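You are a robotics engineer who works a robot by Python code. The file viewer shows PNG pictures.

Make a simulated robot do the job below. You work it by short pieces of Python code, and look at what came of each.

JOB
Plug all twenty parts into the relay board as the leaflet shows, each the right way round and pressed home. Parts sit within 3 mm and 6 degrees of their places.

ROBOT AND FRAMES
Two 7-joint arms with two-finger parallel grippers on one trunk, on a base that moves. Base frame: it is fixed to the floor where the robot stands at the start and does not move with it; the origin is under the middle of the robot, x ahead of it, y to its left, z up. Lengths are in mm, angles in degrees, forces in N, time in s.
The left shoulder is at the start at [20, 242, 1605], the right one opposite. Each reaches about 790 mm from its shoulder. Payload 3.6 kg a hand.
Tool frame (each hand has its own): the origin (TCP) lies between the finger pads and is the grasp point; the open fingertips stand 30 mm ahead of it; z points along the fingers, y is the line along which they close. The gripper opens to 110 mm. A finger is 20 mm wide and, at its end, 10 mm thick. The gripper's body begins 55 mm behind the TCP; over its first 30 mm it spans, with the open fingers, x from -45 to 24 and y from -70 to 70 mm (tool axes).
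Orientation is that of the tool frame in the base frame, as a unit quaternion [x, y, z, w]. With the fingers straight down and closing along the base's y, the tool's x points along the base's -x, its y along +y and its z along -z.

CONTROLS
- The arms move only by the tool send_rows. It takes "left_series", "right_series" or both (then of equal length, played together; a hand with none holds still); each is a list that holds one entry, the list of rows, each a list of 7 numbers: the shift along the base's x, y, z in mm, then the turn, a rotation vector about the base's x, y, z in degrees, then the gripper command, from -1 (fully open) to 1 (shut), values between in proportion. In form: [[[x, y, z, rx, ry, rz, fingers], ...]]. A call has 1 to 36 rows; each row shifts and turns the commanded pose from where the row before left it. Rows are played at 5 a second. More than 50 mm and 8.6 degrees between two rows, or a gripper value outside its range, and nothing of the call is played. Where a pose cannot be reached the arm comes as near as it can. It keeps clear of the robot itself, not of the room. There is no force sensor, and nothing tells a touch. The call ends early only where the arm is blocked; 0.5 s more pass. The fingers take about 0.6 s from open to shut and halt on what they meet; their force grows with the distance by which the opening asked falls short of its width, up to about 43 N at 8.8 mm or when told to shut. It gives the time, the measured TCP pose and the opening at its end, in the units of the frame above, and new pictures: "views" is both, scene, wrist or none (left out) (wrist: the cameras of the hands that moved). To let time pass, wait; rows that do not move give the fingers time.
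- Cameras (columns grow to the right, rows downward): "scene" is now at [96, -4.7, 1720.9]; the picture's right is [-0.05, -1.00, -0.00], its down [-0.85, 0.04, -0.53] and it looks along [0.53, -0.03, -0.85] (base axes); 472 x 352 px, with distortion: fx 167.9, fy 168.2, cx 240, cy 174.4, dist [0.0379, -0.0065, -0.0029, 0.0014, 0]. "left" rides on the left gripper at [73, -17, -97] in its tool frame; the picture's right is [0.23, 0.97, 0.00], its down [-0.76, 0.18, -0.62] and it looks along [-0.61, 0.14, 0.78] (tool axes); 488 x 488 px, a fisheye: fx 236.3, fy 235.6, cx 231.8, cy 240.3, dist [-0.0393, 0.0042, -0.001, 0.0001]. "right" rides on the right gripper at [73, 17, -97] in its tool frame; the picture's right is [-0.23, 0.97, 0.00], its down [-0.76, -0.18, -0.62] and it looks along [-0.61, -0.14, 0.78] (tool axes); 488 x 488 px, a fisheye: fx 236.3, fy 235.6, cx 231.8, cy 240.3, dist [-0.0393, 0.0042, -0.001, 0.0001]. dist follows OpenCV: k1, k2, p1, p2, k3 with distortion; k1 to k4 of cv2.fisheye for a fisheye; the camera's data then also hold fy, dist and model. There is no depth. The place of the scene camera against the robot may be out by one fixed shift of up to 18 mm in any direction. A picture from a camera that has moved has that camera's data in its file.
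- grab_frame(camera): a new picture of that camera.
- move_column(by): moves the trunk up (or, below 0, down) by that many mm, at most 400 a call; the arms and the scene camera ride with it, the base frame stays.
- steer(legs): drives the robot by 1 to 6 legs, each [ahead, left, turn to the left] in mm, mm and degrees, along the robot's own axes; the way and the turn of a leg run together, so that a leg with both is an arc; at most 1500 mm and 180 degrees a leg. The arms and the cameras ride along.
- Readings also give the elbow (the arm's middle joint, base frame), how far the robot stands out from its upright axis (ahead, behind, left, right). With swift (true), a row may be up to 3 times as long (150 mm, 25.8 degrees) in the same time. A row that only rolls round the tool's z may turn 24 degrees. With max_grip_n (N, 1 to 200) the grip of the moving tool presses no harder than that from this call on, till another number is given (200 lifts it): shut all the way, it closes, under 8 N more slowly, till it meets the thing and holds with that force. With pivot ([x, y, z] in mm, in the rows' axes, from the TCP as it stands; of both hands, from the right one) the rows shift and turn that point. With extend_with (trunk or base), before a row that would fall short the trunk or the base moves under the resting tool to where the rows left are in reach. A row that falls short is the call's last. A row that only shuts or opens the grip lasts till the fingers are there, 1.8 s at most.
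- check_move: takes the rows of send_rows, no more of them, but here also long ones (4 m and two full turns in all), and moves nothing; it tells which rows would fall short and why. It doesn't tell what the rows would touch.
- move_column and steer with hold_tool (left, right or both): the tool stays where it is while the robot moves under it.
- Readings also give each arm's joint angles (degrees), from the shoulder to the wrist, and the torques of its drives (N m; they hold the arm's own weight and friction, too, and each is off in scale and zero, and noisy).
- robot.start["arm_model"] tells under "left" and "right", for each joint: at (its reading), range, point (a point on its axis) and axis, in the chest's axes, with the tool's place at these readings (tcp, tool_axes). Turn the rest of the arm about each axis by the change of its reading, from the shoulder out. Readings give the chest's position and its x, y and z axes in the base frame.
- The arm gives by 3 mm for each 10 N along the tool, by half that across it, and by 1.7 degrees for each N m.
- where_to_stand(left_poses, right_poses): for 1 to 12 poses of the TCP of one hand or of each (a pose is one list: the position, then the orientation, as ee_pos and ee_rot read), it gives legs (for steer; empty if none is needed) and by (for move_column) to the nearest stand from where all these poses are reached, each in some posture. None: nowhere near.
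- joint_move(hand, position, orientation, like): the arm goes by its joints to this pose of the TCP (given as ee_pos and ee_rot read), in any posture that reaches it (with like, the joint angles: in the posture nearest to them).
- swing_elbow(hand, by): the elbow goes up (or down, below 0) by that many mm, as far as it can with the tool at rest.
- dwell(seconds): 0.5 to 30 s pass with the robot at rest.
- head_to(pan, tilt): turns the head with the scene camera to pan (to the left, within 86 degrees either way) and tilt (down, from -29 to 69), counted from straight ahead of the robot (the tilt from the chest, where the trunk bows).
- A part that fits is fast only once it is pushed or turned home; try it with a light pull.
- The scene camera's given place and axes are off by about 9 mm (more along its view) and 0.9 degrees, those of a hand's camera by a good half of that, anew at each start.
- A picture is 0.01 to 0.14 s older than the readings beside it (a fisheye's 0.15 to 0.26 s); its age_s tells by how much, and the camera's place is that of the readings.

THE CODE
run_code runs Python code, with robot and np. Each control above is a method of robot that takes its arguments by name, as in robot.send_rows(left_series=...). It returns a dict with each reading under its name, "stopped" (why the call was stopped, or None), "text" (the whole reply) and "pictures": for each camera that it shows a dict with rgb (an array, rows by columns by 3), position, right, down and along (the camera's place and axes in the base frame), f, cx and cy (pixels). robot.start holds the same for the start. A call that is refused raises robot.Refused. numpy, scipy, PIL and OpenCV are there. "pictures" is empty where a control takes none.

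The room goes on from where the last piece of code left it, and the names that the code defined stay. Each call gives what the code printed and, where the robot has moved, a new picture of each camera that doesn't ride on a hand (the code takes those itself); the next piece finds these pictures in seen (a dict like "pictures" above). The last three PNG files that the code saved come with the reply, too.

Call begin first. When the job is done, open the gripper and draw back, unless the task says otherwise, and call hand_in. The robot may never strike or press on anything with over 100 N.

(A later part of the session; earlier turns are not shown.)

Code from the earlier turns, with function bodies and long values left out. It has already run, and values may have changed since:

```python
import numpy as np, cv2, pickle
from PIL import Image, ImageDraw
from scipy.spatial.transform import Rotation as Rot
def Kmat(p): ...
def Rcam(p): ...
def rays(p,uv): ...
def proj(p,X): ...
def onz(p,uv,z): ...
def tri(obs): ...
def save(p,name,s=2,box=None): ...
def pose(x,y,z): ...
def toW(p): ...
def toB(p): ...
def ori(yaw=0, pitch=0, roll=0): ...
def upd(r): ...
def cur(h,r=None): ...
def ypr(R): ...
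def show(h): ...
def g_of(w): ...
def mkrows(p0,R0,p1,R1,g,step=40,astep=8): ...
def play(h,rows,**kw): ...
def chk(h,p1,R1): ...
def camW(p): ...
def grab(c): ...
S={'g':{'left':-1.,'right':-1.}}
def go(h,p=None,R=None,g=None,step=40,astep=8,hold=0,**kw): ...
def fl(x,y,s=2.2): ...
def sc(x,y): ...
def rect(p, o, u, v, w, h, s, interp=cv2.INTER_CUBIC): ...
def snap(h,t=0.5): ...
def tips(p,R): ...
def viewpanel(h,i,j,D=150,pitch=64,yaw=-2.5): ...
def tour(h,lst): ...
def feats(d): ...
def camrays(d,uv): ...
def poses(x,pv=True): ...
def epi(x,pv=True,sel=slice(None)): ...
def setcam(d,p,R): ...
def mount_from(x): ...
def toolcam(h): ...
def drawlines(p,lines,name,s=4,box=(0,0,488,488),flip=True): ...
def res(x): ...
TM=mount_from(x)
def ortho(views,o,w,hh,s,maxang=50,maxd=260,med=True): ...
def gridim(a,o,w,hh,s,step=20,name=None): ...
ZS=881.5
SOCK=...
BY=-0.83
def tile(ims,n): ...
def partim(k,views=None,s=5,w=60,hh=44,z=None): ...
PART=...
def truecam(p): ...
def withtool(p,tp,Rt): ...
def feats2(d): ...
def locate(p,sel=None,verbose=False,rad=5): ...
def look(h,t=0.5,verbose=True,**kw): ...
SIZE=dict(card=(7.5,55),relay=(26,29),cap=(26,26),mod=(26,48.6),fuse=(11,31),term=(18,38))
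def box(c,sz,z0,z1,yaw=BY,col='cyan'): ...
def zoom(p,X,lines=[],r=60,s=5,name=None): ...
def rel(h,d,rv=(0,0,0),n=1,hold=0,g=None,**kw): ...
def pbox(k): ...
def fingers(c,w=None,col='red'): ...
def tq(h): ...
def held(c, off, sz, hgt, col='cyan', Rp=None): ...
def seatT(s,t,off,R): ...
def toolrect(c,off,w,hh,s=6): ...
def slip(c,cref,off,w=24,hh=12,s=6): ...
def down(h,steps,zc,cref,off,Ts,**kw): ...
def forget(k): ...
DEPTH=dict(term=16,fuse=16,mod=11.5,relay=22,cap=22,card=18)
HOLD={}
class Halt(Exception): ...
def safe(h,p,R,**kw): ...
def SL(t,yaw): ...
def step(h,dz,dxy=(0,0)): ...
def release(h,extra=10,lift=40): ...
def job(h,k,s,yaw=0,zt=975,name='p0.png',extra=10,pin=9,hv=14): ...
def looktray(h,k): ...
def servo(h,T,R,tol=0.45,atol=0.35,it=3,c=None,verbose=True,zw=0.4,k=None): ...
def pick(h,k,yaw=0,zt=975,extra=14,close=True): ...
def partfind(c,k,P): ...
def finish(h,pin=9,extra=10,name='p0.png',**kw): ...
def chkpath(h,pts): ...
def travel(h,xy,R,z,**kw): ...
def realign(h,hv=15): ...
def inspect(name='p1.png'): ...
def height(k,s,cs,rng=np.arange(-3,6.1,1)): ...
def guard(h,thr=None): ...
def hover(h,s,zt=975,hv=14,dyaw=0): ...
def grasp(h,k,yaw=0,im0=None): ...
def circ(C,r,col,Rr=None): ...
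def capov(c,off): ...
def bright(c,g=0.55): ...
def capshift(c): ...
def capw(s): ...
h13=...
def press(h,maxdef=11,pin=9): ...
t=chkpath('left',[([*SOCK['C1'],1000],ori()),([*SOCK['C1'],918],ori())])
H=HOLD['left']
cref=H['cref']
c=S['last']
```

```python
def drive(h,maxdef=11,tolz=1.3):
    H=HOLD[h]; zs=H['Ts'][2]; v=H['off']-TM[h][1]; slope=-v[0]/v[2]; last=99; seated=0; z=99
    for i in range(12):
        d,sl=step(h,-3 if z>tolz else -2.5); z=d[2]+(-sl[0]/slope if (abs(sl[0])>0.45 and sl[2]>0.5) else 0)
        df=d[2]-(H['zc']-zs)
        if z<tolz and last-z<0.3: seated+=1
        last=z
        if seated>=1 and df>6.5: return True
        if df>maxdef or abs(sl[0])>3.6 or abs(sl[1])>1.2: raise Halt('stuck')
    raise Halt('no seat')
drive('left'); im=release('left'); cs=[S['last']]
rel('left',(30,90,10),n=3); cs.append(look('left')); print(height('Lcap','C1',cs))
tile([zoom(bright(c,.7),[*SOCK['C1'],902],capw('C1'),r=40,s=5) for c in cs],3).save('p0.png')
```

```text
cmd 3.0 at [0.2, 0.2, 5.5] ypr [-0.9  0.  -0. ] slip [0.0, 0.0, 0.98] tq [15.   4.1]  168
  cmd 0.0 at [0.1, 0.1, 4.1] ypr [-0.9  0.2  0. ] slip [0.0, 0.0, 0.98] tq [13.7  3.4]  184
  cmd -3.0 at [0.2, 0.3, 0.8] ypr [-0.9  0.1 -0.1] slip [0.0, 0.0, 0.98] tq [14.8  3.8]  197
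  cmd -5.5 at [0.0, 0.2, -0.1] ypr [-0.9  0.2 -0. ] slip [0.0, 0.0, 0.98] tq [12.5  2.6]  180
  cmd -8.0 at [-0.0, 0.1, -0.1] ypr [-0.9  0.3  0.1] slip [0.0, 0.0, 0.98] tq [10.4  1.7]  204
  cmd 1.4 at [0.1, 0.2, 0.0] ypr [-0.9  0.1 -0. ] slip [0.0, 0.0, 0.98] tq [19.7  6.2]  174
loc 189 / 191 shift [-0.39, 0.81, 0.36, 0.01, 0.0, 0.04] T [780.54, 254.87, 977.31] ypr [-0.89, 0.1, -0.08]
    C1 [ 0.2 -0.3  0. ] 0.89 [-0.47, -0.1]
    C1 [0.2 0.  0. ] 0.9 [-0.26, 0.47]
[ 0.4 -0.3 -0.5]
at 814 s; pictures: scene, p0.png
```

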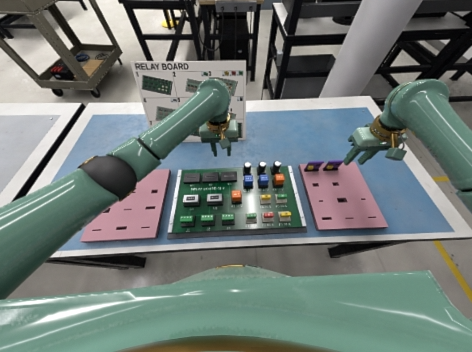

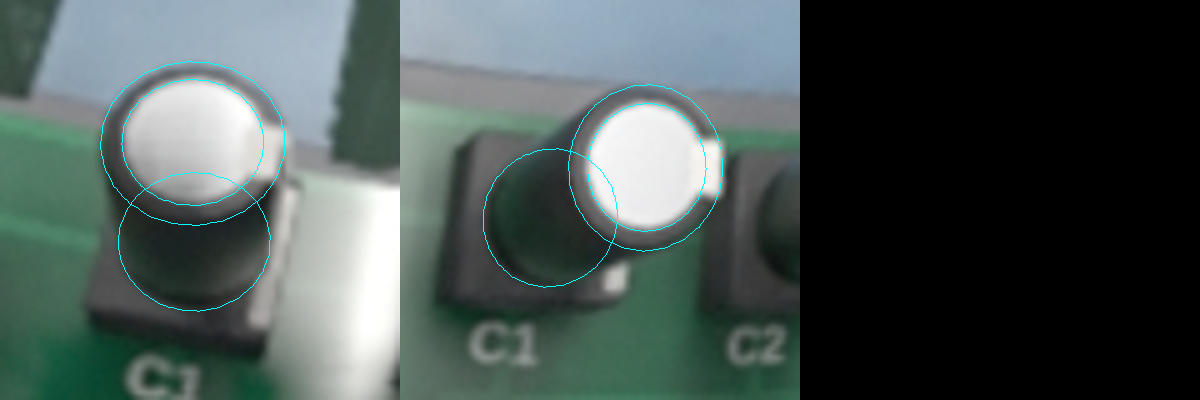

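```python
travel('left',(730,560),ori(BY),1000)
safe('right',[700,-127,975],ori(BY),g=-1.); ca=look('right')
safe('right',[748,-90,975],ori(BY+90),g=g_of(40)); cb=look('right'); show('right')
im=Image.fromarray(rect(bright(ca,.7),[744.5,-127,890],[0,-1,0],[0,0,-1],150,80,6)); d=ImageDraw.Draw(im)
for z in range(860,930,10): d.line([(0,(930-z)*6),(15,(930-z)*6)],fill='yellow'); d.text((17,(930-z)*6-5),str(z),fill='yellow')
im.save('p0.png')
zoom(bright(cb,.7),[748,-125,900],pbox('Rcard1')+pbox('Rcard2'),r=100,s=4.5,name='p1.png')
```

```text
loc 15 / 22 shift [0.19, 0.57, 0.71, 0.02, 0.01, -0.01] T [700.1, -125.04, 973.49] ypr [-1.02, -0.06, -0.09]
right W [748.  -89.9 976.8] ypr [88.8 -0.   0.2] w 39.9 q [36.3, 34.0, -23.3, 92.1, 98.4, -141.5, -12.3] t 822.5 stop None
at 822 s; pictures: scene, p0.png, p1.png
```

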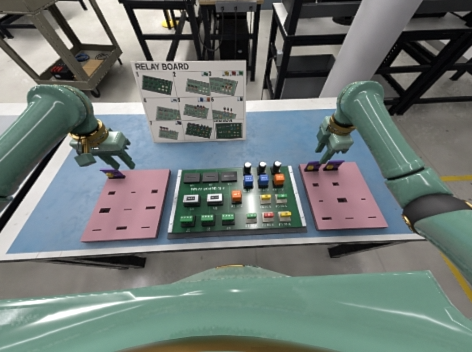

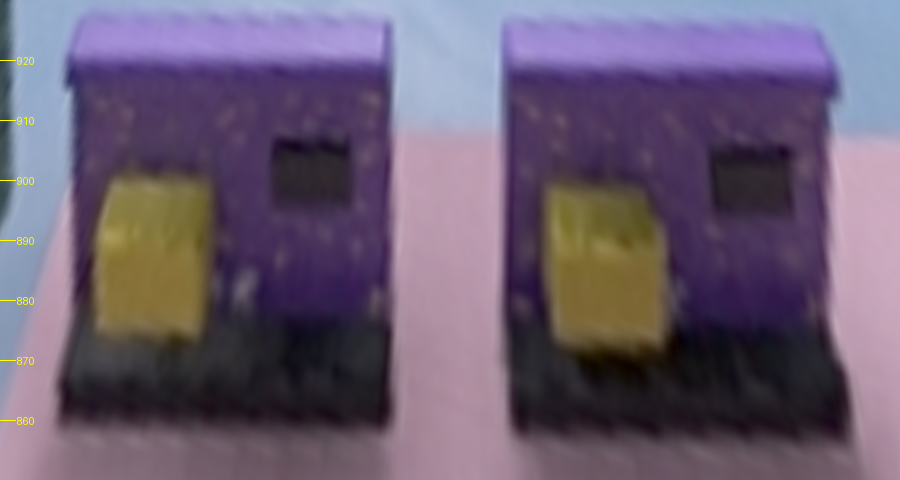

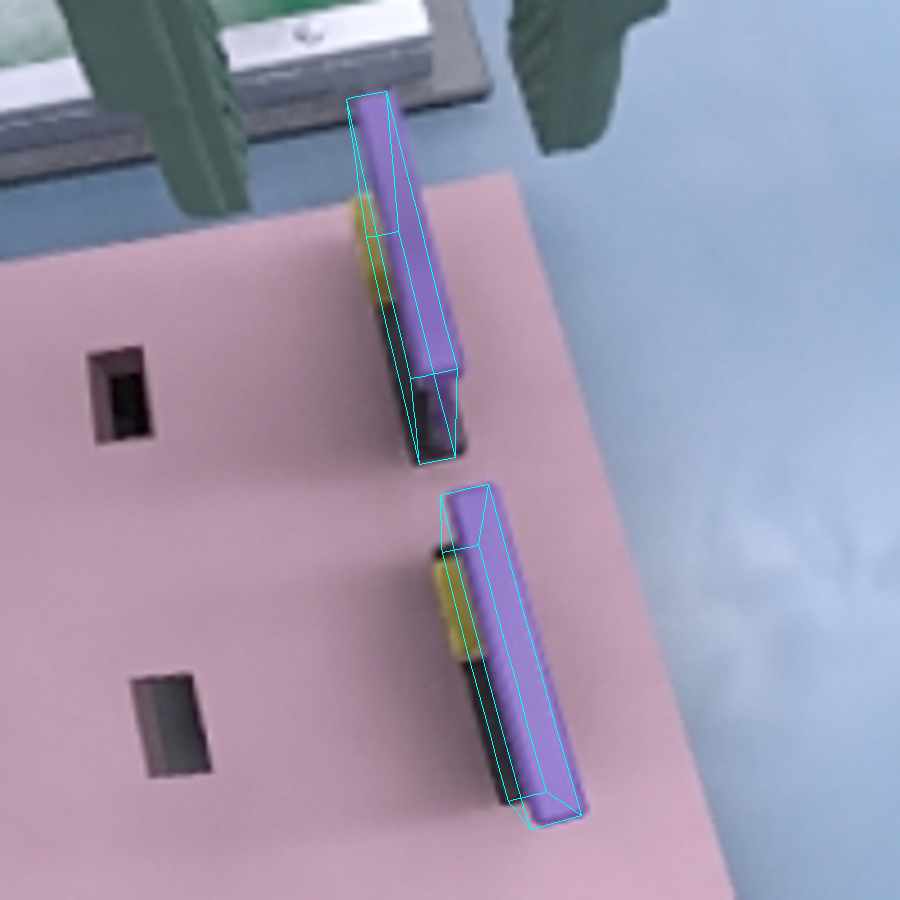

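```python
DEPTH['card']=14
def cardim(c,P,s=10,name=None):
    im=Image.fromarray(rect(c,P,Rot.from_euler('z',BY,degrees=True).apply([0,-1,0]),Rot.from_euler('z',BY,degrees=True).apply([-1,0,0]),80,26,s)); d=ImageDraw.Draw(im)
    cx,cy=40*s-.5,13*s-.5
    for a in (-27.5,27.5):
        d.line([(cx+a*s,0),(cx+a*s,cy-6*s)],fill='cyan'); d.line([(cx+a*s,cy+6*s),(cx+a*s,26*s)],fill='cyan')
    for b in (-3.75,3.75):
        d.line([(0,cy+b*s),(cx-30*s,cy+b*s)],fill='cyan'); d.line([(cx+30*s,cy+b*s),(80*s,cy+b*s)],fill='cyan')
    return im
safe('right',[720,-130,985],ori(BY+90))
k='Lcard'; x_,y_,t=PART[k]; R=ori(BY-90)
travel('left',(x_,y_),R,985,g=g_of(26)); c0=look('left'); safe('left',[x_+.7,y_,958],R); c=look('left'); show('left')
tile([cardim(c0,[x_,y_,918]),cardim(c,[x_,y_,918]),cardim(cb,[*PART['Rcard1'][:2],918]),cardim(cb,[*PART['Rcard2'][:2],918])],1).save('p0.png'); print(cb['n'])
```

```text
Traceback (most recent call last):
  File "code75", line 13, in <module>
    travel('left',(x_,y_),R,985,g=g_of(26)); c0=look('left'); safe('left',[x_+.7,y_,958],R); c=look('left'); show('left')
                                                ~~~~^^^^^^^^
ValueError: attempt to get argmin of an empty sequence
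at 827 s; pictures: scene
```

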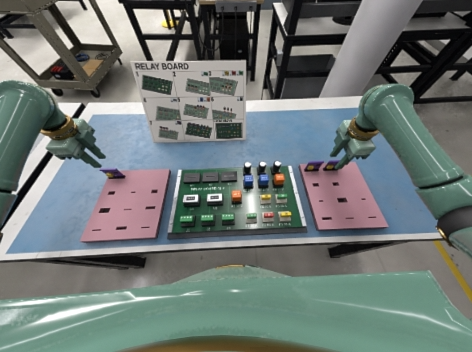

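```python
_locate=locate
def locate(p,**kw):
    try: return _locate(p,**kw)
    except ValueError:
        q=truecam(p); q['n']=0; q['T0']=q['T']; return q
c0=look('left'); safe('left',[x_+.7,y_,958],R); c=look('left'); show('left'); print(c0['T'],c['T'])
tile([cardim(c0,[x_,y_,918]),cardim(c,[x_,y_,918]),cardim(cb,[*PART['Rcard1'][:2],918]),cardim(cb,[*PART['Rcard2'][:2],918])],1).save('p0.png'); print(cb['n'])
```

```text
left W [759.8 661.5 957.5] ypr [-91.    0.   -0.2] w 26.2 q [35.8, 40.0, -16.9, 78.8, 89.9, -128.8, -39.1] t 828.2 stop None
[760.9 655.9 987.3] [759.4 661.8 957.9]
0
at 828 s; pictures: scene, p0.png
```

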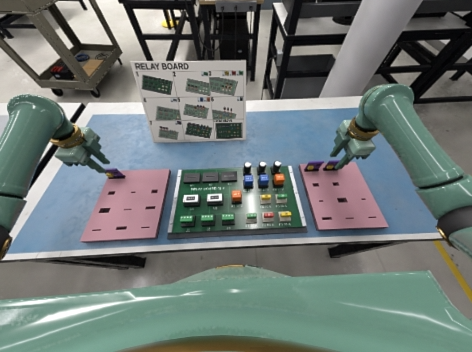

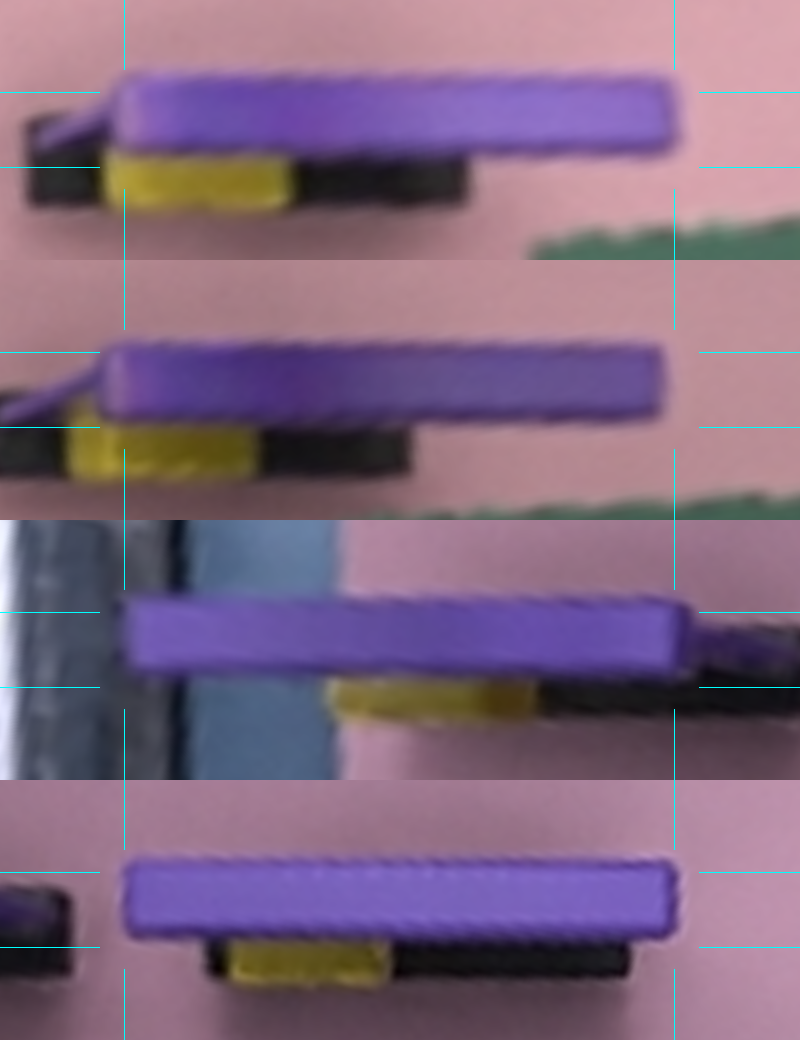

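```python
Pc=np.array([759.75,660.45,918])
rel('left',Pc+[0,0,16]-c['T'],(R*c['R'].inv()).as_rotvec(degrees=True),n=4); c=look('left'); print(c['T'],ypr(c['R']))
a=cardim(c,Pc); b=zoom(bright(c,.7),Pc-[0,0,10],box(Pc,SIZE['card'],914,918)+fingers(c),r=70,s=5); a.save('p0.png'); b.save('p1.png')
```

```text
[761.1 660.  933.3] [-91.   -0.1  -0.1]
at 830 s; pictures: scene, p0.png, p1.png
```

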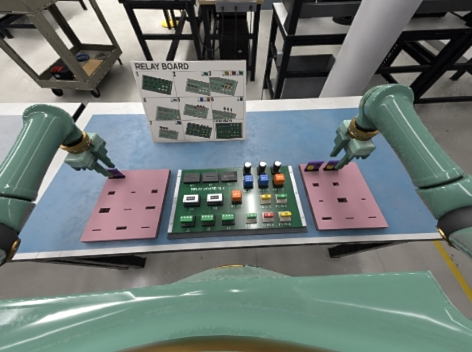

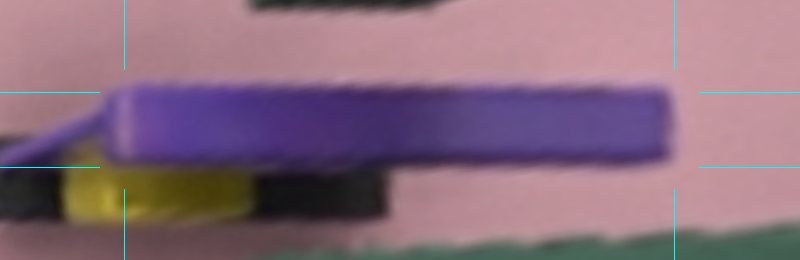

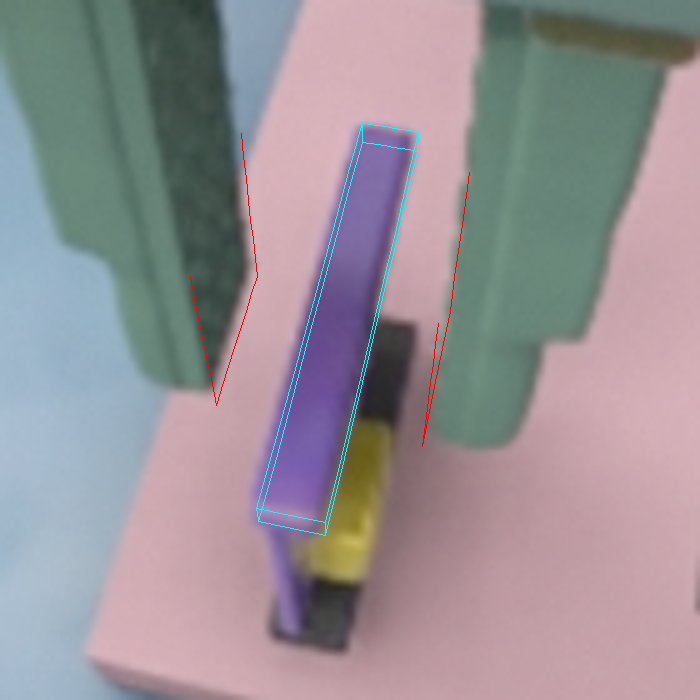

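```python
offc=c['R'].inv().apply(np.array([760.5,660.7,918])-c['T']); print(offc)
rel('left',(-0.5,0,0)); cpre=look('left'); print(cpre['T'],slip(cpre,c,offc+[27,0,0],10,10))
rel('left',(0,0,0),g=1.,hold=2); c1=look('left'); print(c1['T'],c1['w'],slip(c1,c,offc+[27,0,0],10,10))
rel('left',(0,0,12),n=4); rel('left',(0,0,18),n=2); c3=look('left'); print(c3['T'],c3['w'],slip(c3,c1,offc+[27,0,0],10,10))
offc[1]=0
tile([zoom(bright(cc,.7),cc['T']+[0,10,-35],held(cc,offc,(55,7.5),4),r=60,s=4.5) for cc in (c1,c3)],2).save('p0.png')
HOLD['left']=dict(k='Lcard',t='card',off=offc,yaw=-90,c1=c1,c3=c3)
```

```text
[ 0.6 -0.6 15.3]
[761.1 660.  933.3] [0. 0. 1.]
[760.6 659.6 933.3] 6.5 [0.2 0.3 1. ]
[759.4 659.7 963.3] 6.5 [0.  0.  0.9]
at 834 s; pictures: scene, p0.png
```

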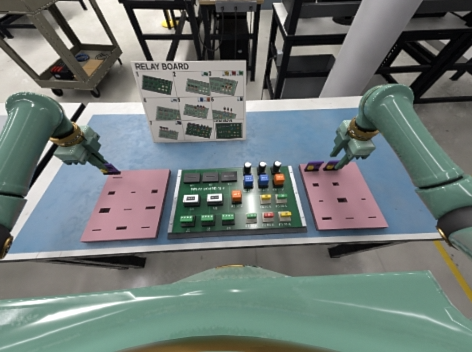

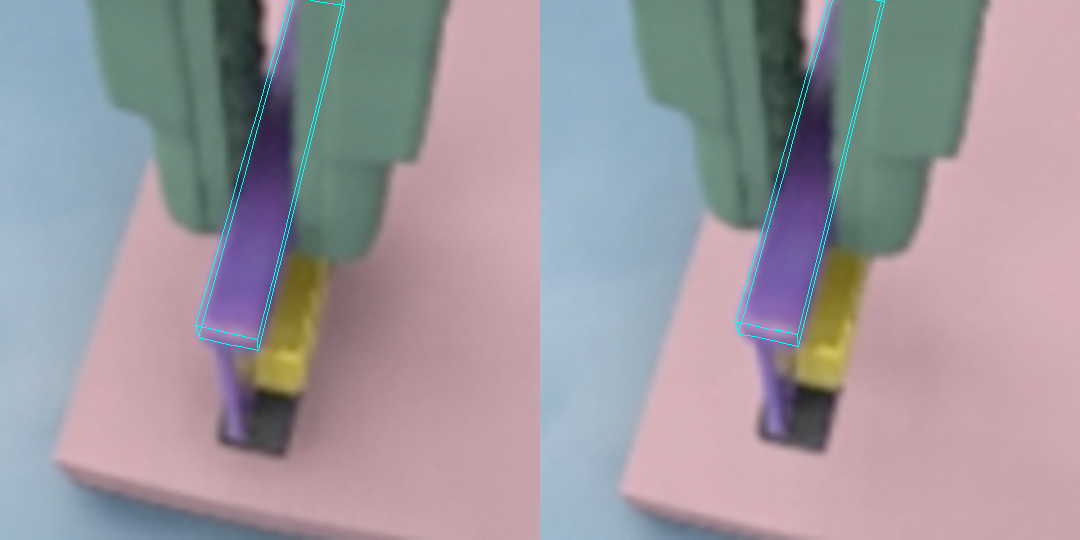

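```python
safe('left',[720,600,1020],ori(BY-90)); safe('left',[660,370,1055],ori(-90,55)); show('left')
guard('right'); safe('right',[660,0,1020],ori(90,20),g=-1.); safe('right',[660,225,1030],ori(90,50))
crA=look('right'); clA=look('left',t=0)
def cardlines(cl,off):
    return held(cl,off,(55,7.5),4)+held(cl,off+[0,0,56.5],(32,2),9,col='red')
Pb=clA['T']+clA['R'].apply(offc+[0,0,50])
tile([zoom(bright(crA,.7),Pb,[],r=50,s=6),zoom(bright(crA,.7),Pb,cardlines(clA,offc),r=50,s=6)],2).save('p0.png')
safe('right',[660,190,1030],ori(90,50))
print(chk('left',[660,330,1055],ori(0,0,-20)))
```

```text
left W [ 662.7  369.6 1053.3] ypr [-89.4  54.7  -0.3] w 6.5 q [17.8, 25.1, -8.6, 115.1, 118.9, -114.3, -14.1] t 837.3 stop None
loc 75 / 80 shift [0.1, 0.95, 0.23, 0.02, 0.0, 0.06] T [658.41, 223.12, 1029.41] ypr [90.32, 50.09, -0.19]
loc 63 / 64 shift [0.13, -0.72, 0.45, -0.02, -0.01, 0.0] T [662.72, 369.49, 1053.24] ypr [-89.27, 54.84, -0.7]
every row is in reach
at 841 s; pictures: scene, p0.png
```

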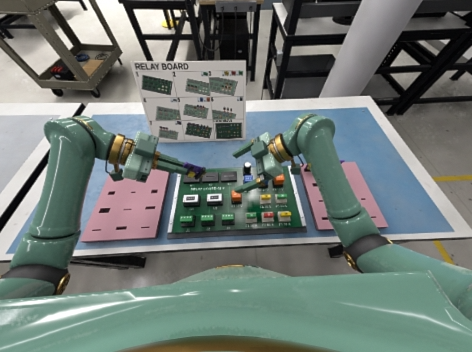

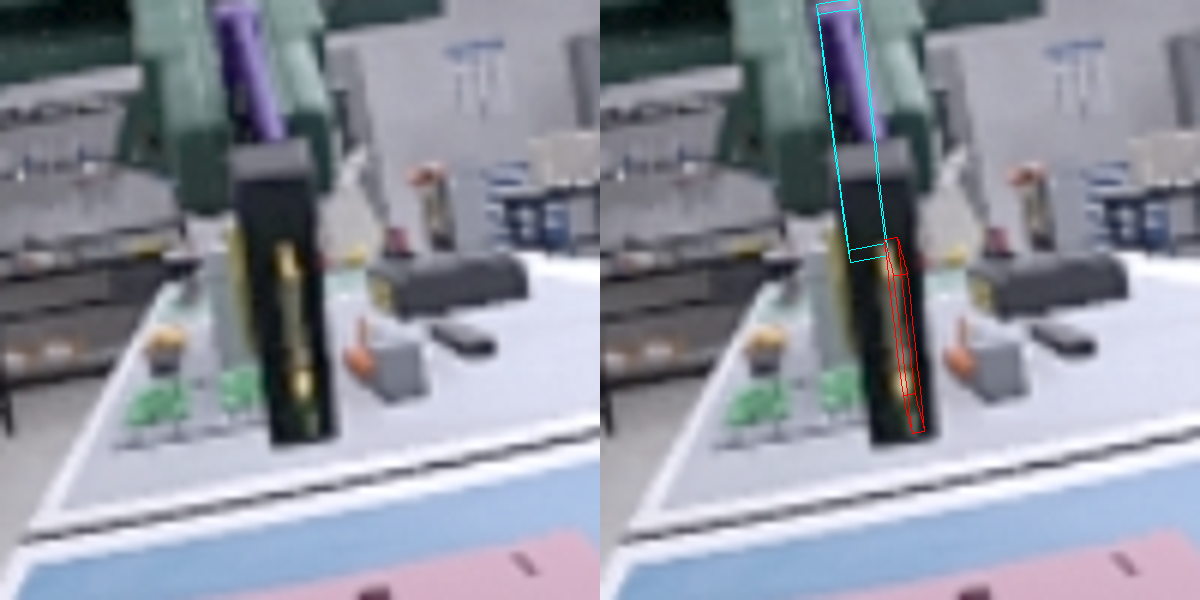

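```python
safe('left',[660,345,1075],ori(0,0,-20)); safe('right',[660,205,1020],ori(90,50))
crB=look('right'); clB=look('left',t=0)
def toolview(cr,cl,o,u,v,w,hh,s):
    return Image.fromarray(rect(bright(cr,.7),cl['T']+cl['R'].apply(o),cl['R'].apply(u),cl['R'].apply(v),w,hh,s))
im=toolview(crB,clB,offc+[0,0,35],[1,0,0],[0,0,1],80,90,8); d=ImageDraw.Draw(im)
for xx in (-27.5,-16,0,16,27.5): d.line([((40+xx)*8,0),((40+xx)*8,60)],fill='cyan'); d.line([((40+xx)*8,650),((40+xx)*8,720)],fill='cyan')
for zz in (0,56.5,65.5): d.line([(0,(10+zz)*8),(60,(10+zz)*8)],fill='cyan')
im.save('p0.png')
ims=[]
for zz in (56.5,65):
    im=toolview(crA,clA,offc+[0,0,zz],[0,1,0],[1,0,0],30,80,8); d=ImageDraw.Draw(im); d.line([(120,0),(120,60)],fill='cyan'); d.line([(120,580),(120,640)],fill='cyan'); ims.append(im)
im=toolview(crA,clA,offc+[-27.5,0,35],[0,1,0],[0,0,1],30,80,8); d=ImageDraw.Draw(im); d.line([(120,0),(120,30)],fill='cyan'); d.line([(120,580),(120,640)],fill='cyan'); ims.append(im)
tile(ims,3).save('p1.png')
```

```text
loc 62 / 68 shift [0.95, -0.07, 0.36, 0.01, -0.02, 0.06] T [659.8, 206.23, 1021.11] ypr [90.08, 50.06, 0.01]
at 846 s; pictures: scene, p0.png, p1.png
```

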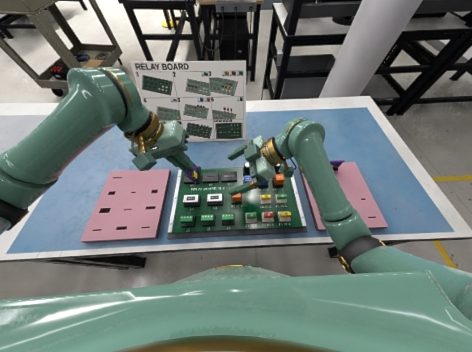

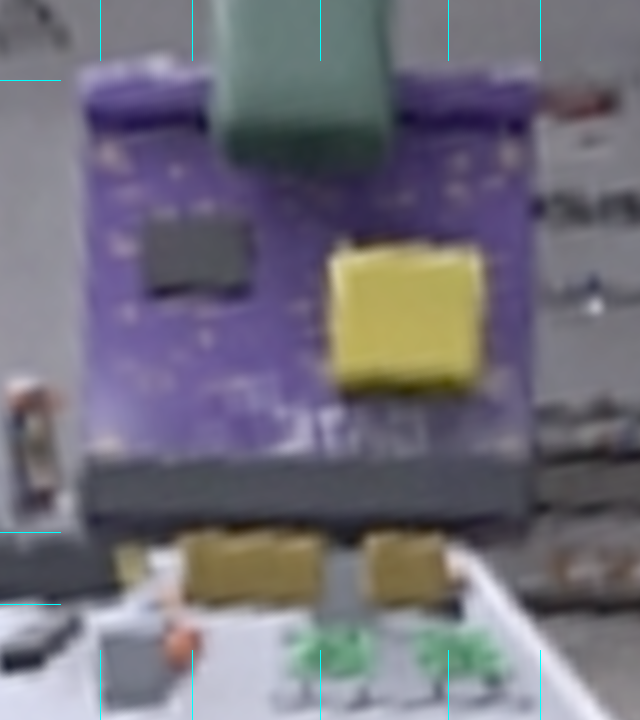

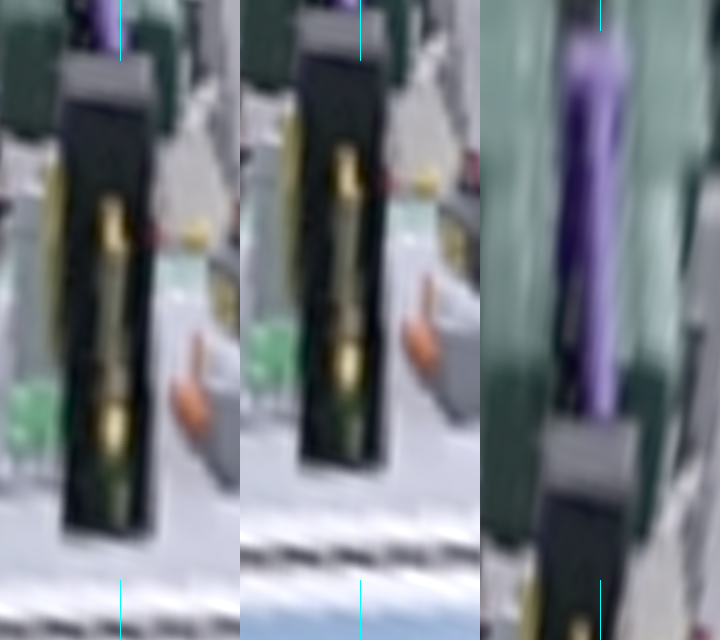

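```python
safe('right',[660,0,1020],ori(90,20)); safe('right',[720,-130,990],ori(BY+90)); show('right')
H=HOLD['left']; H['off']=np.array([1.2,-0.9,15.3])
def cslip(c,cref,off): return slip(c,cref,np.array([off[0]+25,0,off[2]]),10,12)
_slip=slip
def slip(c,cref,off,w=24,hh=12,s=6):
    H=HOLD.get(c['cam'])
    if H and H['t']=='card' and (w,hh)==(10,40): return _slip(c,cref,np.array([off[0]+25,0,off[2]]),9,14,s)
    return _slip(c,cref,off,w,hh,s)
safe('left',[700,390,1030],ori(BY-90)); 
c=hover('left','X1',zt=1020,hv=13); show('left')
def cardov(c,s):
    H=HOLD[c['cam']]; o=H['off']
    return held(c,o+[0,0,48],(55,11.4),8.5)+box(SOCK[s],(38,59),865.3,ZS,col='yellow')[1:2]+box(SOCK[s],(2,34),865.3,ZS,col='red')[1:2]
zoom(bright(c,.7),c['T']+[0,10,-55],cardov(c,'X1'),r=60,s=7,name='p0.png')
```

```text
right W [ 719.5 -126.6  990.6] ypr [89.6  0.   0.3] w 110.4 q [32.9, 43.7, -22.5, 98.3, 104.5, -138.6, -13.7] t 849.1 stop None
  servo [-0.0, -0.3, -0.0]/0.6d/n99 [-0.5, -0.3, -0.2]/0.5d/n98 [-0.1, 0.2, 0.1]/0.3d/n86 
  hover slip [0.0, -0.67, 0.37]
left W [733.9 373.9 966.4] ypr [-90.9  -0.3   0. ] w 6.5 q [47.0, 23.1, -50.3, 94.8, 97.4, -134.5, 9.4] t 857.4 stop None
at 857 s; pictures: scene, p0.png
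```

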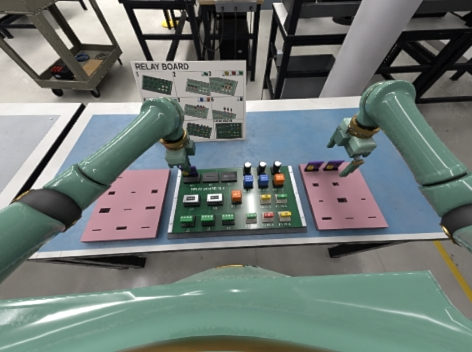

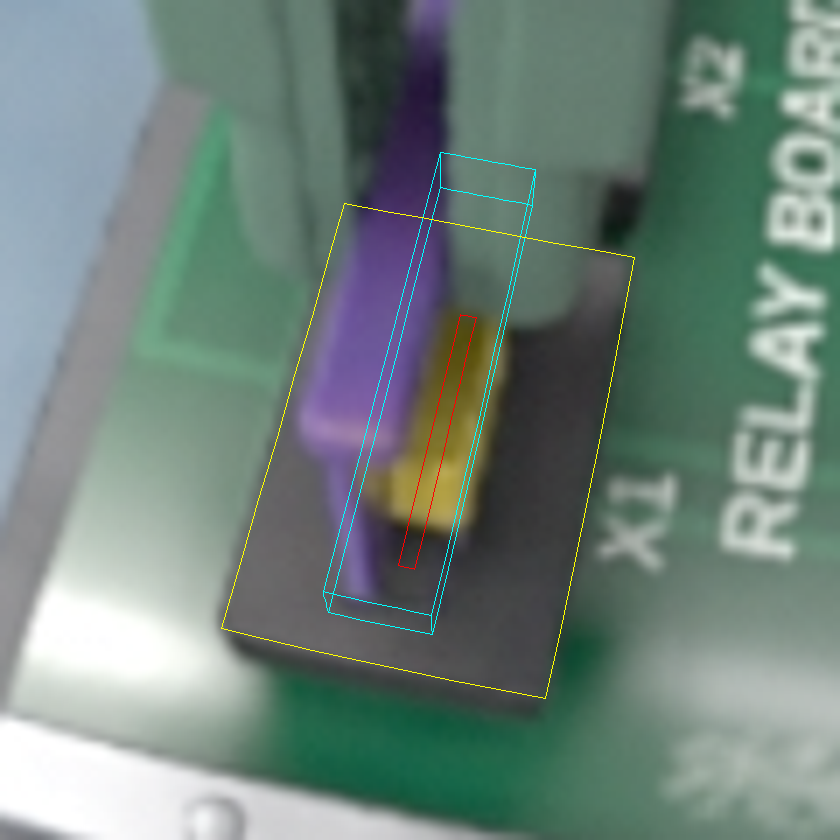

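```python
def slip(c,cref,off,w=24,hh=12,s=6):
    H=HOLD.get(c['cam'])
    if H and H['t']=='card' and (w,hh)==(10,40):
        if c['cam']=='left': return _slip(c,cref,np.array([off[0]+17,-2,off[2]+8]),11,22,s)
        return _slip(c,cref,np.array([off[0]+22,0,off[2]]),8,18,s)
    return _slip(c,cref,off,w,hh,s)
print(slip(c,H['c3'],H['off'],10,40))
a=zoom(bright(H['c3'],.7),H['c3']['T']+H['c3']['R'].apply([10,0,45]),held(H['c3'],H['off']+[0,0,48],(55,11.4),8.5),r=45,s=6); b=zoom(bright(c,.7),c['T']+c['R'].apply([10,0,45]),held(c,H['off']+[0,0,48],(55,11.4),8.5),r=45,s=6); tile([a,b],2).save('p0.png')
d,sl=step('left',-2)
```

```text
[0.  0.  0.8]
  cmd 10.9 at [0.4, -0.5, 11.1] ypr [-90.9  -0.3   0.1] slip [0.0, 0.0, 0.98] tq [16.7  5.5]  91
at 858 s; pictures: scene, p0.png
```

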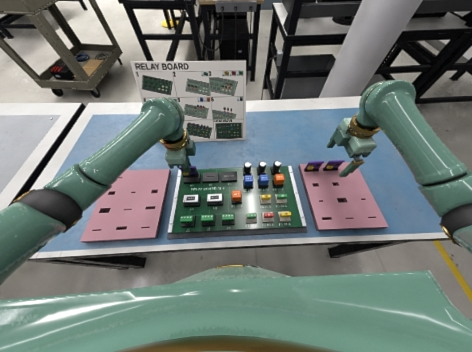

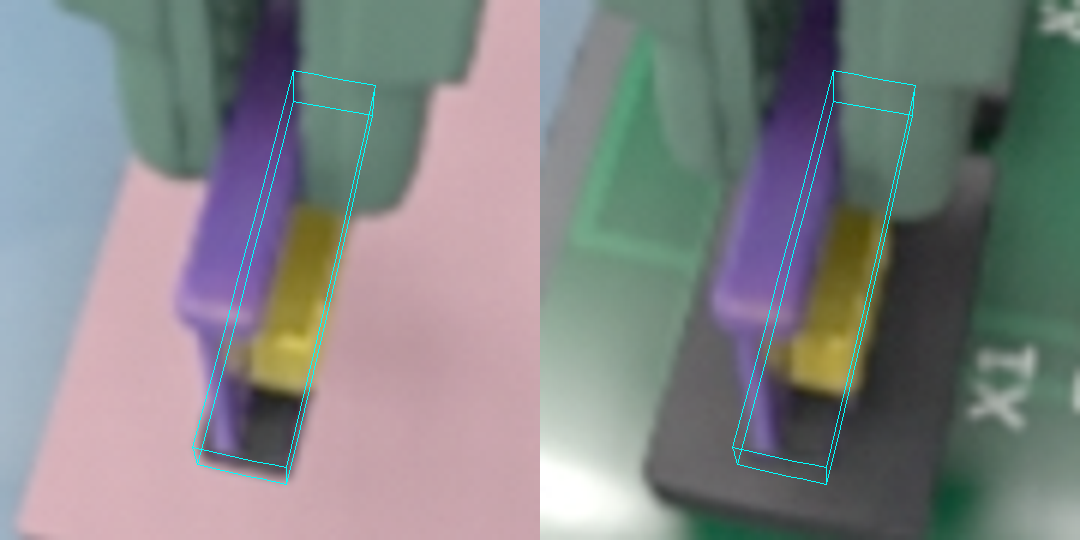

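```python
d,sl=step('left',-2,(0,0.3)); d,sl=step('left',-2); d,sl=step('left',-2)
```

```text
cmd 8.9 at [0.4, -0.4, 9.1] ypr [-90.8  -0.3  -0.1] slip [0.0, 0.17, 0.96] tq [16.7  5.4]  82
  cmd 6.9 at [0.4, -0.4, 8.5] ypr [-90.8  -0.3  -0.1] slip [0.0, 0.0, 0.97] tq [15.9  5. ]  97
  cmd 4.9 at [0.0, -0.5, 7.5] ypr [-90.8  -0.4   0.2] slip [0.0, 0.17, 0.96] tq [13.7  4.2]  89
at 861 s; pictures: scene
```

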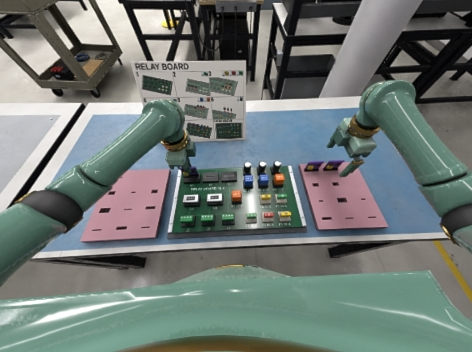

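```python
try:
    drive('left',maxdef=11); im=release('left',extra=16,lift=35); c=S['last']
    zoom(bright(c,.7),[*SOCK['X1'],910],box(np.array(SOCK['X1'])+[1,-.6],SIZE['card'],934,938)+box(np.array(SOCK['X1'])+[0,-.6],(11.4,55),ZS,ZS+8.5),r=60,s=6,name='p0.png')
except Halt as e: print('HALT',e)
```

```text
cmd 1.9 at [0.4, -0.9, 5.4] ypr [-90.9  -0.6   0.1] slip [0.0, 0.0, 0.98] tq [12.5  3.8]  84
  cmd -1.1 at [0.2, -0.8, 5.0] ypr [-90.8  -0.7   0.3] slip [0.0, 0.0, 0.99] tq [9.9 2.9]  98
  cmd -4.1 at [0.9, -0.4, 1.5] ypr [-90.8  -0.4   0.2] slip [0.0, 0.0, 0.97] tq [10.8  3.2]  77
  cmd -7.1 at [0.9, 0.0, 0.6] ypr [-90.8  -0.1   0.3] slip [0.0, 0.0, 0.97] tq [8.4 1.8]  82
  cmd -9.6 at [0.9, 0.1, 0.3] ypr [-90.8  -0.    0.4] slip [0.0, 0.0, 0.97] tq [6.4 0.7]  89
  cmd 1.8 at [0.9, 0.2, 0.3] ypr [-90.7   0.    0.3] slip [0.0, 0.0, 0.97] tq [18.7  6.6]  94
at 871 s; pictures: scene, p0.png
```

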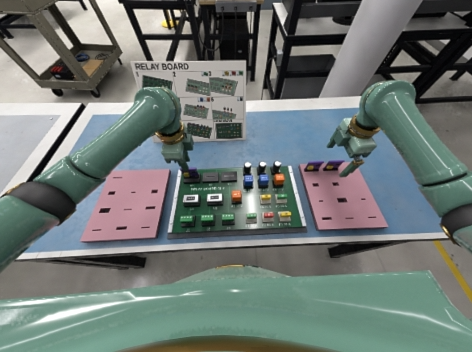

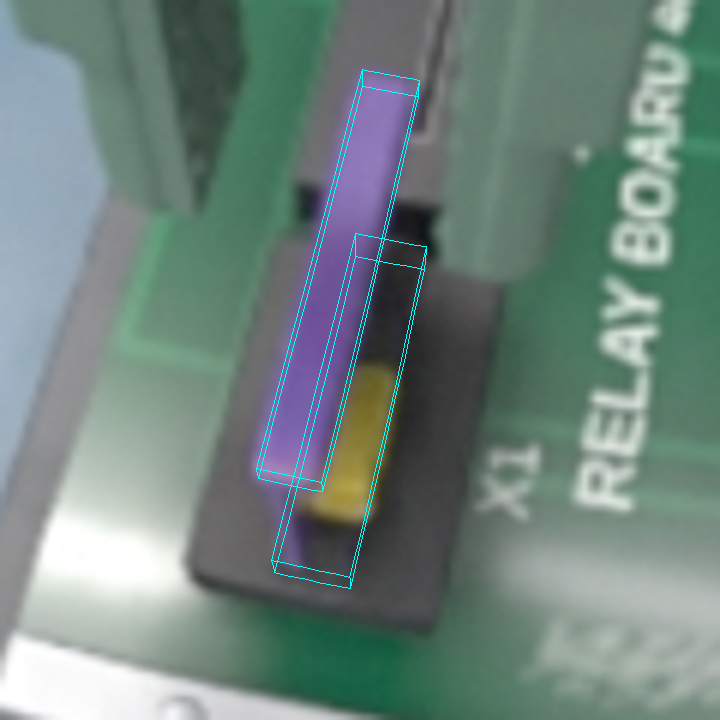

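```python
travel('left',(720,600),ori(BY-90),1010)
def barfind(c,P):
    s=10; Rz=Rot.from_euler('z',BY,degrees=True)
    a=rect(c,P,Rz.apply([0,-1,0]),Rz.apply([-1,0,0]),80,26,s).astype(float)
    pur=(a[...,2]-a[...,1])/(a.sum(2)+30); th=(np.median(pur[110:150,300:500])+np.median(pur[15:40,150:650]))/2
    m=pur>th
    # back edge (+x) and front edge over the middle, far end along the axis
    col=m[:,250:550].mean(1)>0.5; i=130
    while col[i-1]: i-=1
    j=130
    while col[j+1]: j+=1
    row=m[i+15:j-15].mean(0)>0.5; e=400; sg=-1 if c['position'][1]<P[1] else 1
    while row[e+sg]: e+=sg
    dx=-((i+j+1)/2-130)/s; far=-(e+.5+sg*.5-400)/s; dy=far+sg*27.5
    return P+Rz.apply([dx,dy,0]),(j-i+1)/s
def cardpick(k):
    h='right'; x_,y_,t=PART[k]; R=ori(BY+90); P=np.array([x_+1.2,y_,918])
    travel(h,(x_+1.2,y_),R,990,g=g_of(26)); safe(h,[x_+1.2,y_,958],R); c=look(h); P1,w=barfind(c,P); print(c['T'],P1,w)
    rel(h,P1+[0,0,16]-c['T'],(R*c['R'].inv()).as_rotvec(degrees=True),n=4)
    for i in range(4):
        c=look(h,verbose=False); P1,w=barfind(c,P); d=P1+[0,0,16]-c['T']; print(c['n'],P1,w,d,ypr(c['R']))
        if abs(d[0])<0.5 and abs(d[1])<1 or i==3: break
        rel(h,d*0.7)
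    return c,P1
c,P1=cardpick('Rcard1'); cardim(c,P1).save('p0.png'); zoom(bright(c,.7),P1-[0,0,10],box(P1,SIZE['card'],914,918)+fingers(c),r=70,s=4,name='p1.png')
```

```text
[751.1 -88.7 958.5] [749.1 -89.5 918. ] 7.5
0 [749.7 -88.6 918. ] 8.2 [ 1.1  0.2 -0.3] [89.1  0.1  0. ]
0 [749.2 -89.8 918. ] 8.0 [ 0.2 -0.6  0.5] [89.3 -0.1 -0. ]
at 879 s; pictures: scene, p0.png, p1.png
```

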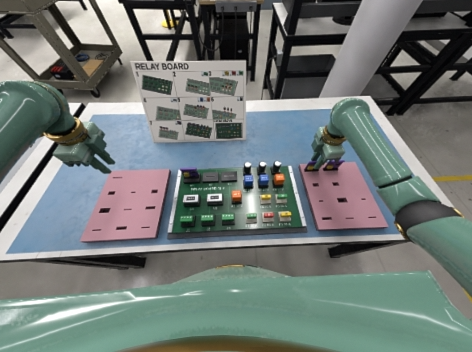

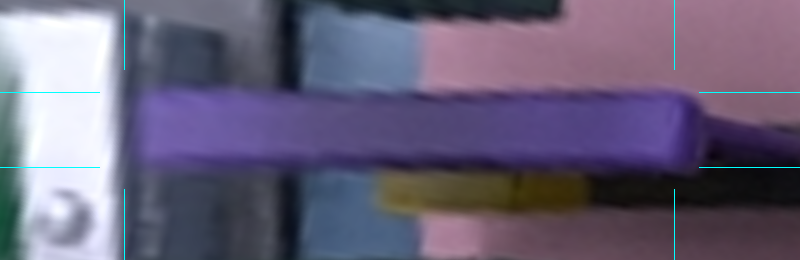

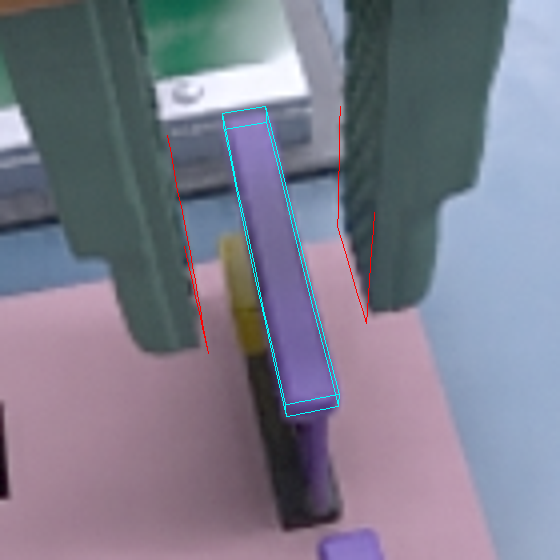

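```python
def cardgrasp(k,c,P):
    h='right'; offb=c['R'].inv().apply(P-c['T']); print('bar',offb); offb[1]=0
    rel(h,(0,0,0),g=1.,hold=2); c1=look(h,verbose=False)
    rel(h,(0,0,12),n=4); rel(h,(0,0,18),n=2); c3=look(h,verbose=False)
    HOLD[h]=dict(k=k,t='card',off=offb+[-0.6,1.5,0],yaw=90,c1=c1,c3=c3,offb=offb)
    print(c1['w'],c3['w'],slip(c3,c1,offb,10,40))
    tile([zoom(bright(cc,.7),cc['T']+cc['R'].apply([10,0,40]),held(cc,offb,(55,7.5),4)+held(cc,offb+[0,1.8,48],(55,11.4),8.5,col='yellow'),r=45,s=6) for cc in (c1,c3)],2).save('p0.png')
cardgrasp('Rcard1',c,P1+[0,-1.0,0])
```

```text
bar [ 1.5 -0.3 15.5]
6.7 6.7 [0.  0.  0.9]
at 883 s; pictures: scene, p0.png
```

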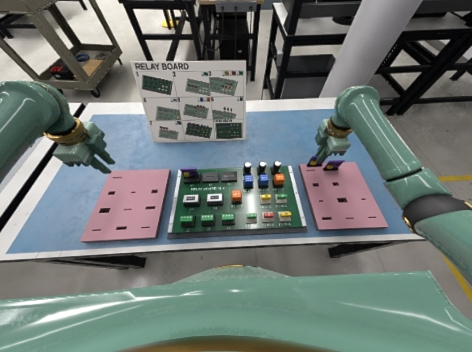

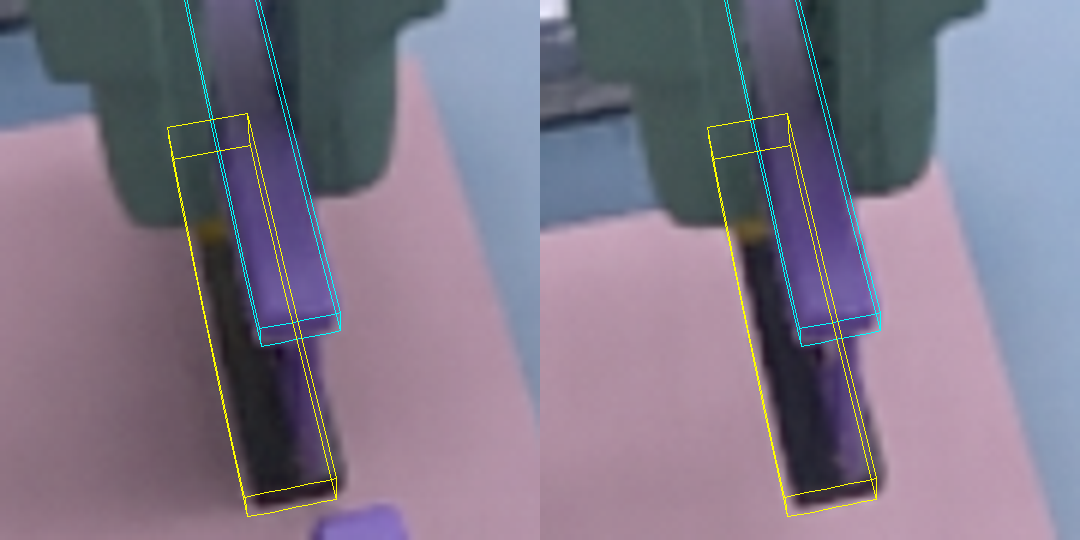

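```python
H=HOLD['right']; H['off']=np.array([0.2,0.7,15.5]); R=ori(BY+90)
print(chkpath('right',[([749,-90,1022],R),([*SOCK['X2'],1022],R),([*SOCK['X2'],940],R)]))
c=hover('right','X2',zt=1022,hv=13); show('right')
zoom(bright(c,.7),c['T']+[0,-10,-55],cardov(c,'X2'),r=60,s=6,name='p0.png')
```

```text
every row is in reach
  servo [0.3, 0.4, -0.5]/0.3d/n139 [0.2, 0.5, -0.5]/0.3d/n131 [0.8, 0.3, 0.4]/0.4d/n133 [-0.3, 0.3, -0.2]/0.5d/n117 [0.2, 0.2, -0.1]/0.3d/n133 
  hover slip [0.0, 0.17, 0.64]
right W [732.1 306.5 966.7] ypr [89.5  0.3 -0. ] w 6.7 q [57.7, -8.8, -62.6, 64.6, 85.8, -122.8, 13.3] t 893.4 stop None
at 893 s; pictures: scene, p0.png
```

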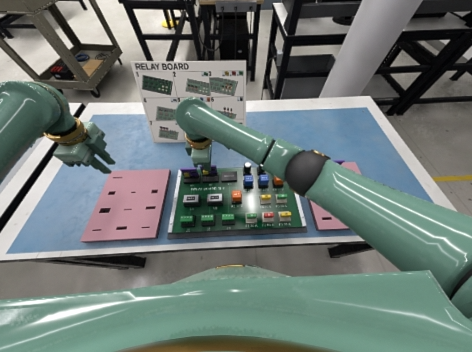

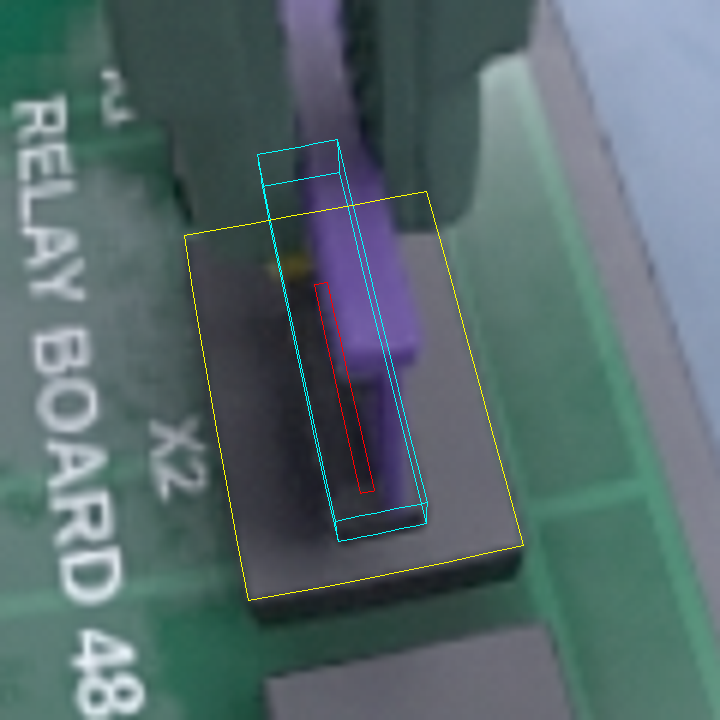

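```python
def tiperr(c):
    H=HOLD[c['cam']]; return (c['T']+c['R'].apply(H['off']+[0,0,65])-[*SOCK[H['s']],0])[:2]
def enter(h):
    H=HOLD[h]; c=H['cref']; z=c['T'][2]-H['Ts'][2]
    for i in range(9):
        e=tiperr(c); print('   tip',e.round(2).tolist())
        if z>9.3 and z<11.5 and np.linalg.norm(e)>0.7: d,sl=step(h,0,tuple(-0.7*e))
        else: d,sl=step(h,-2,tuple(-0.5*e) if z>9.3 else (0,0))
        c=H['c']; z=d[2]
        if z<7.3: return
        if z-(H['zc']-H['Ts'][2])>5: raise Halt('does not enter')
    raise Halt('does not enter')
def cardfinish(s):
    try:
        enter('right'); drive('right',maxdef=11); im=release('right',extra=16,lift=35); c=S['last']
        zoom(bright(c,.7),[*SOCK[s],910],box(np.array(SOCK[s])+[1.2,-.6],SIZE['card'],934,938)+box(np.array(SOCK[s])+[0,-.6],(11.4,55),ZS,ZS+8.5),r=60,s=6,name='p0.png')
    except Halt as e: print('HALT',e)
cardfinish('X2')
```

```text
tip [-0.16, -0.04]
  cmd 11.1 at [0.3, -0.2, 11.6] ypr [89.4  0.3  0. ] slip [0.0, 0.0, 0.98] tq [14.9  4.7]  126
   tip [0.32, 0.12]
  cmd 9.1 at [-0.1, 0.2, 9.3] ypr [89.4  0.1 -0.1] slip [0.0, 0.0, 0.98] tq [14.   4.6]  125
   tip [0.04, 0.4]
  cmd 7.1 at [0.3, -0.2, 8.2] ypr [89.4  0.4  0.1] slip [0.0, 0.0, 0.98] tq [13.4  3.6]  123
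   tip [0.11, 0.35]
  cmd 5.1 at [0.0, -0.3, 7.6] ypr [89.4  0.4 -0. ] slip [0.0, 0.0, 0.97] tq [12.5  3.3]  139
   tip [0.06, 0.24]
  cmd 3.1 at [-0.3, -0.3, 6.6] ypr [89.4  0.4 -0.3] slip [0.0, 0.0, 0.98] tq [11.2  3. ]  144
  cmd 0.1 at [0.0, -0.3, 5.6] ypr [89.4  0.3 -0. ] slip [0.0, 0.0, 0.98] tq [9.8 2.2]  131
  cmd -2.9 at [-0.1, -0.5, 2.0] ypr [89.4  0.5 -0.1] slip [0.0, 0.0, 0.97] tq [10.2  2.3]  127
  cmd -5.9 at [-0.1, -0.1, 0.9] ypr [89.4  0.3 -0.2] slip [0.0, 0.0, 0.98] tq [8.3 1.8]  118
  cmd -8.4 at [-0.3, 0.0, 0.9] ypr [89.4  0.1 -0.3] slip [0.0, 0.0, 0.96] tq [5.9 0.5]  118
  cmd 2.4 at [0.0, 0.2, 0.7] ypr [89.4  0.  -0.1] slip [0.0, 0.0, 0.97] tq [16.1  5.4]  122
at 907 s; pictures: scene, p0.png
```

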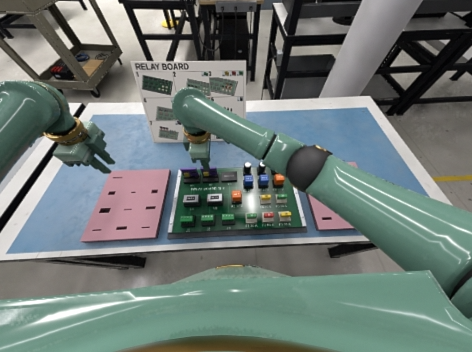

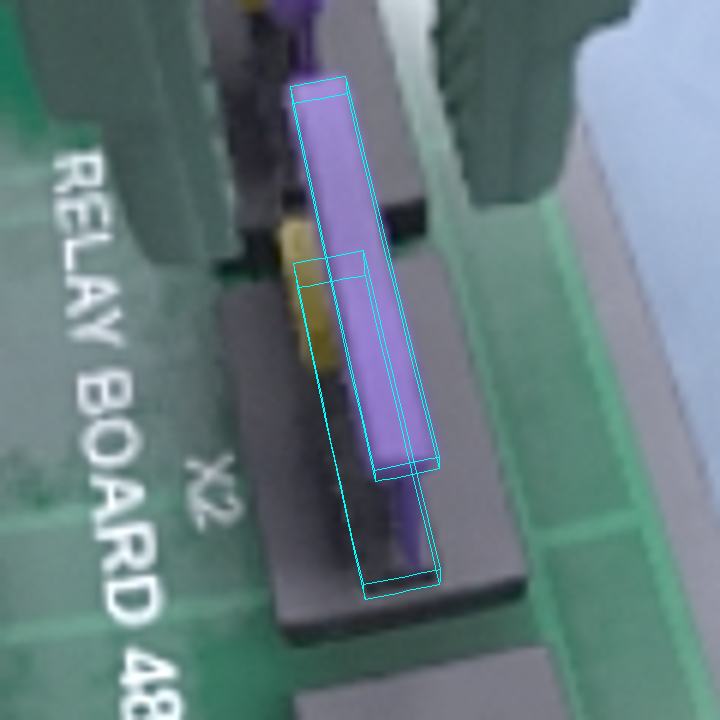

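```python
safe('right',[731,305,1005],ori(BY+90))
c,P1=cardpick('Rcard2'); cardim(c,P1).save('p1.png')
cardgrasp('Rcard2',c,P1)
```

```text
[ 748.4 -164.4  956.1] [ 748.1 -164.9  918. ] 7.5
0 [ 747.8 -165.8  918. ] 7.6 [ 1.  -0.7 -0.8] [89.5 -0.2 -0.3]
0 [ 748.7 -165.2  918. ] 7.7 [-0.5 -0.8  0.1] [89.5 -0.1 -0.4]
bar [ 0.8  0.6 15.9]
6.8 6.8 [0.  0.  0.9]
at 920 s; pictures: scene, p1.png, p0.png
```

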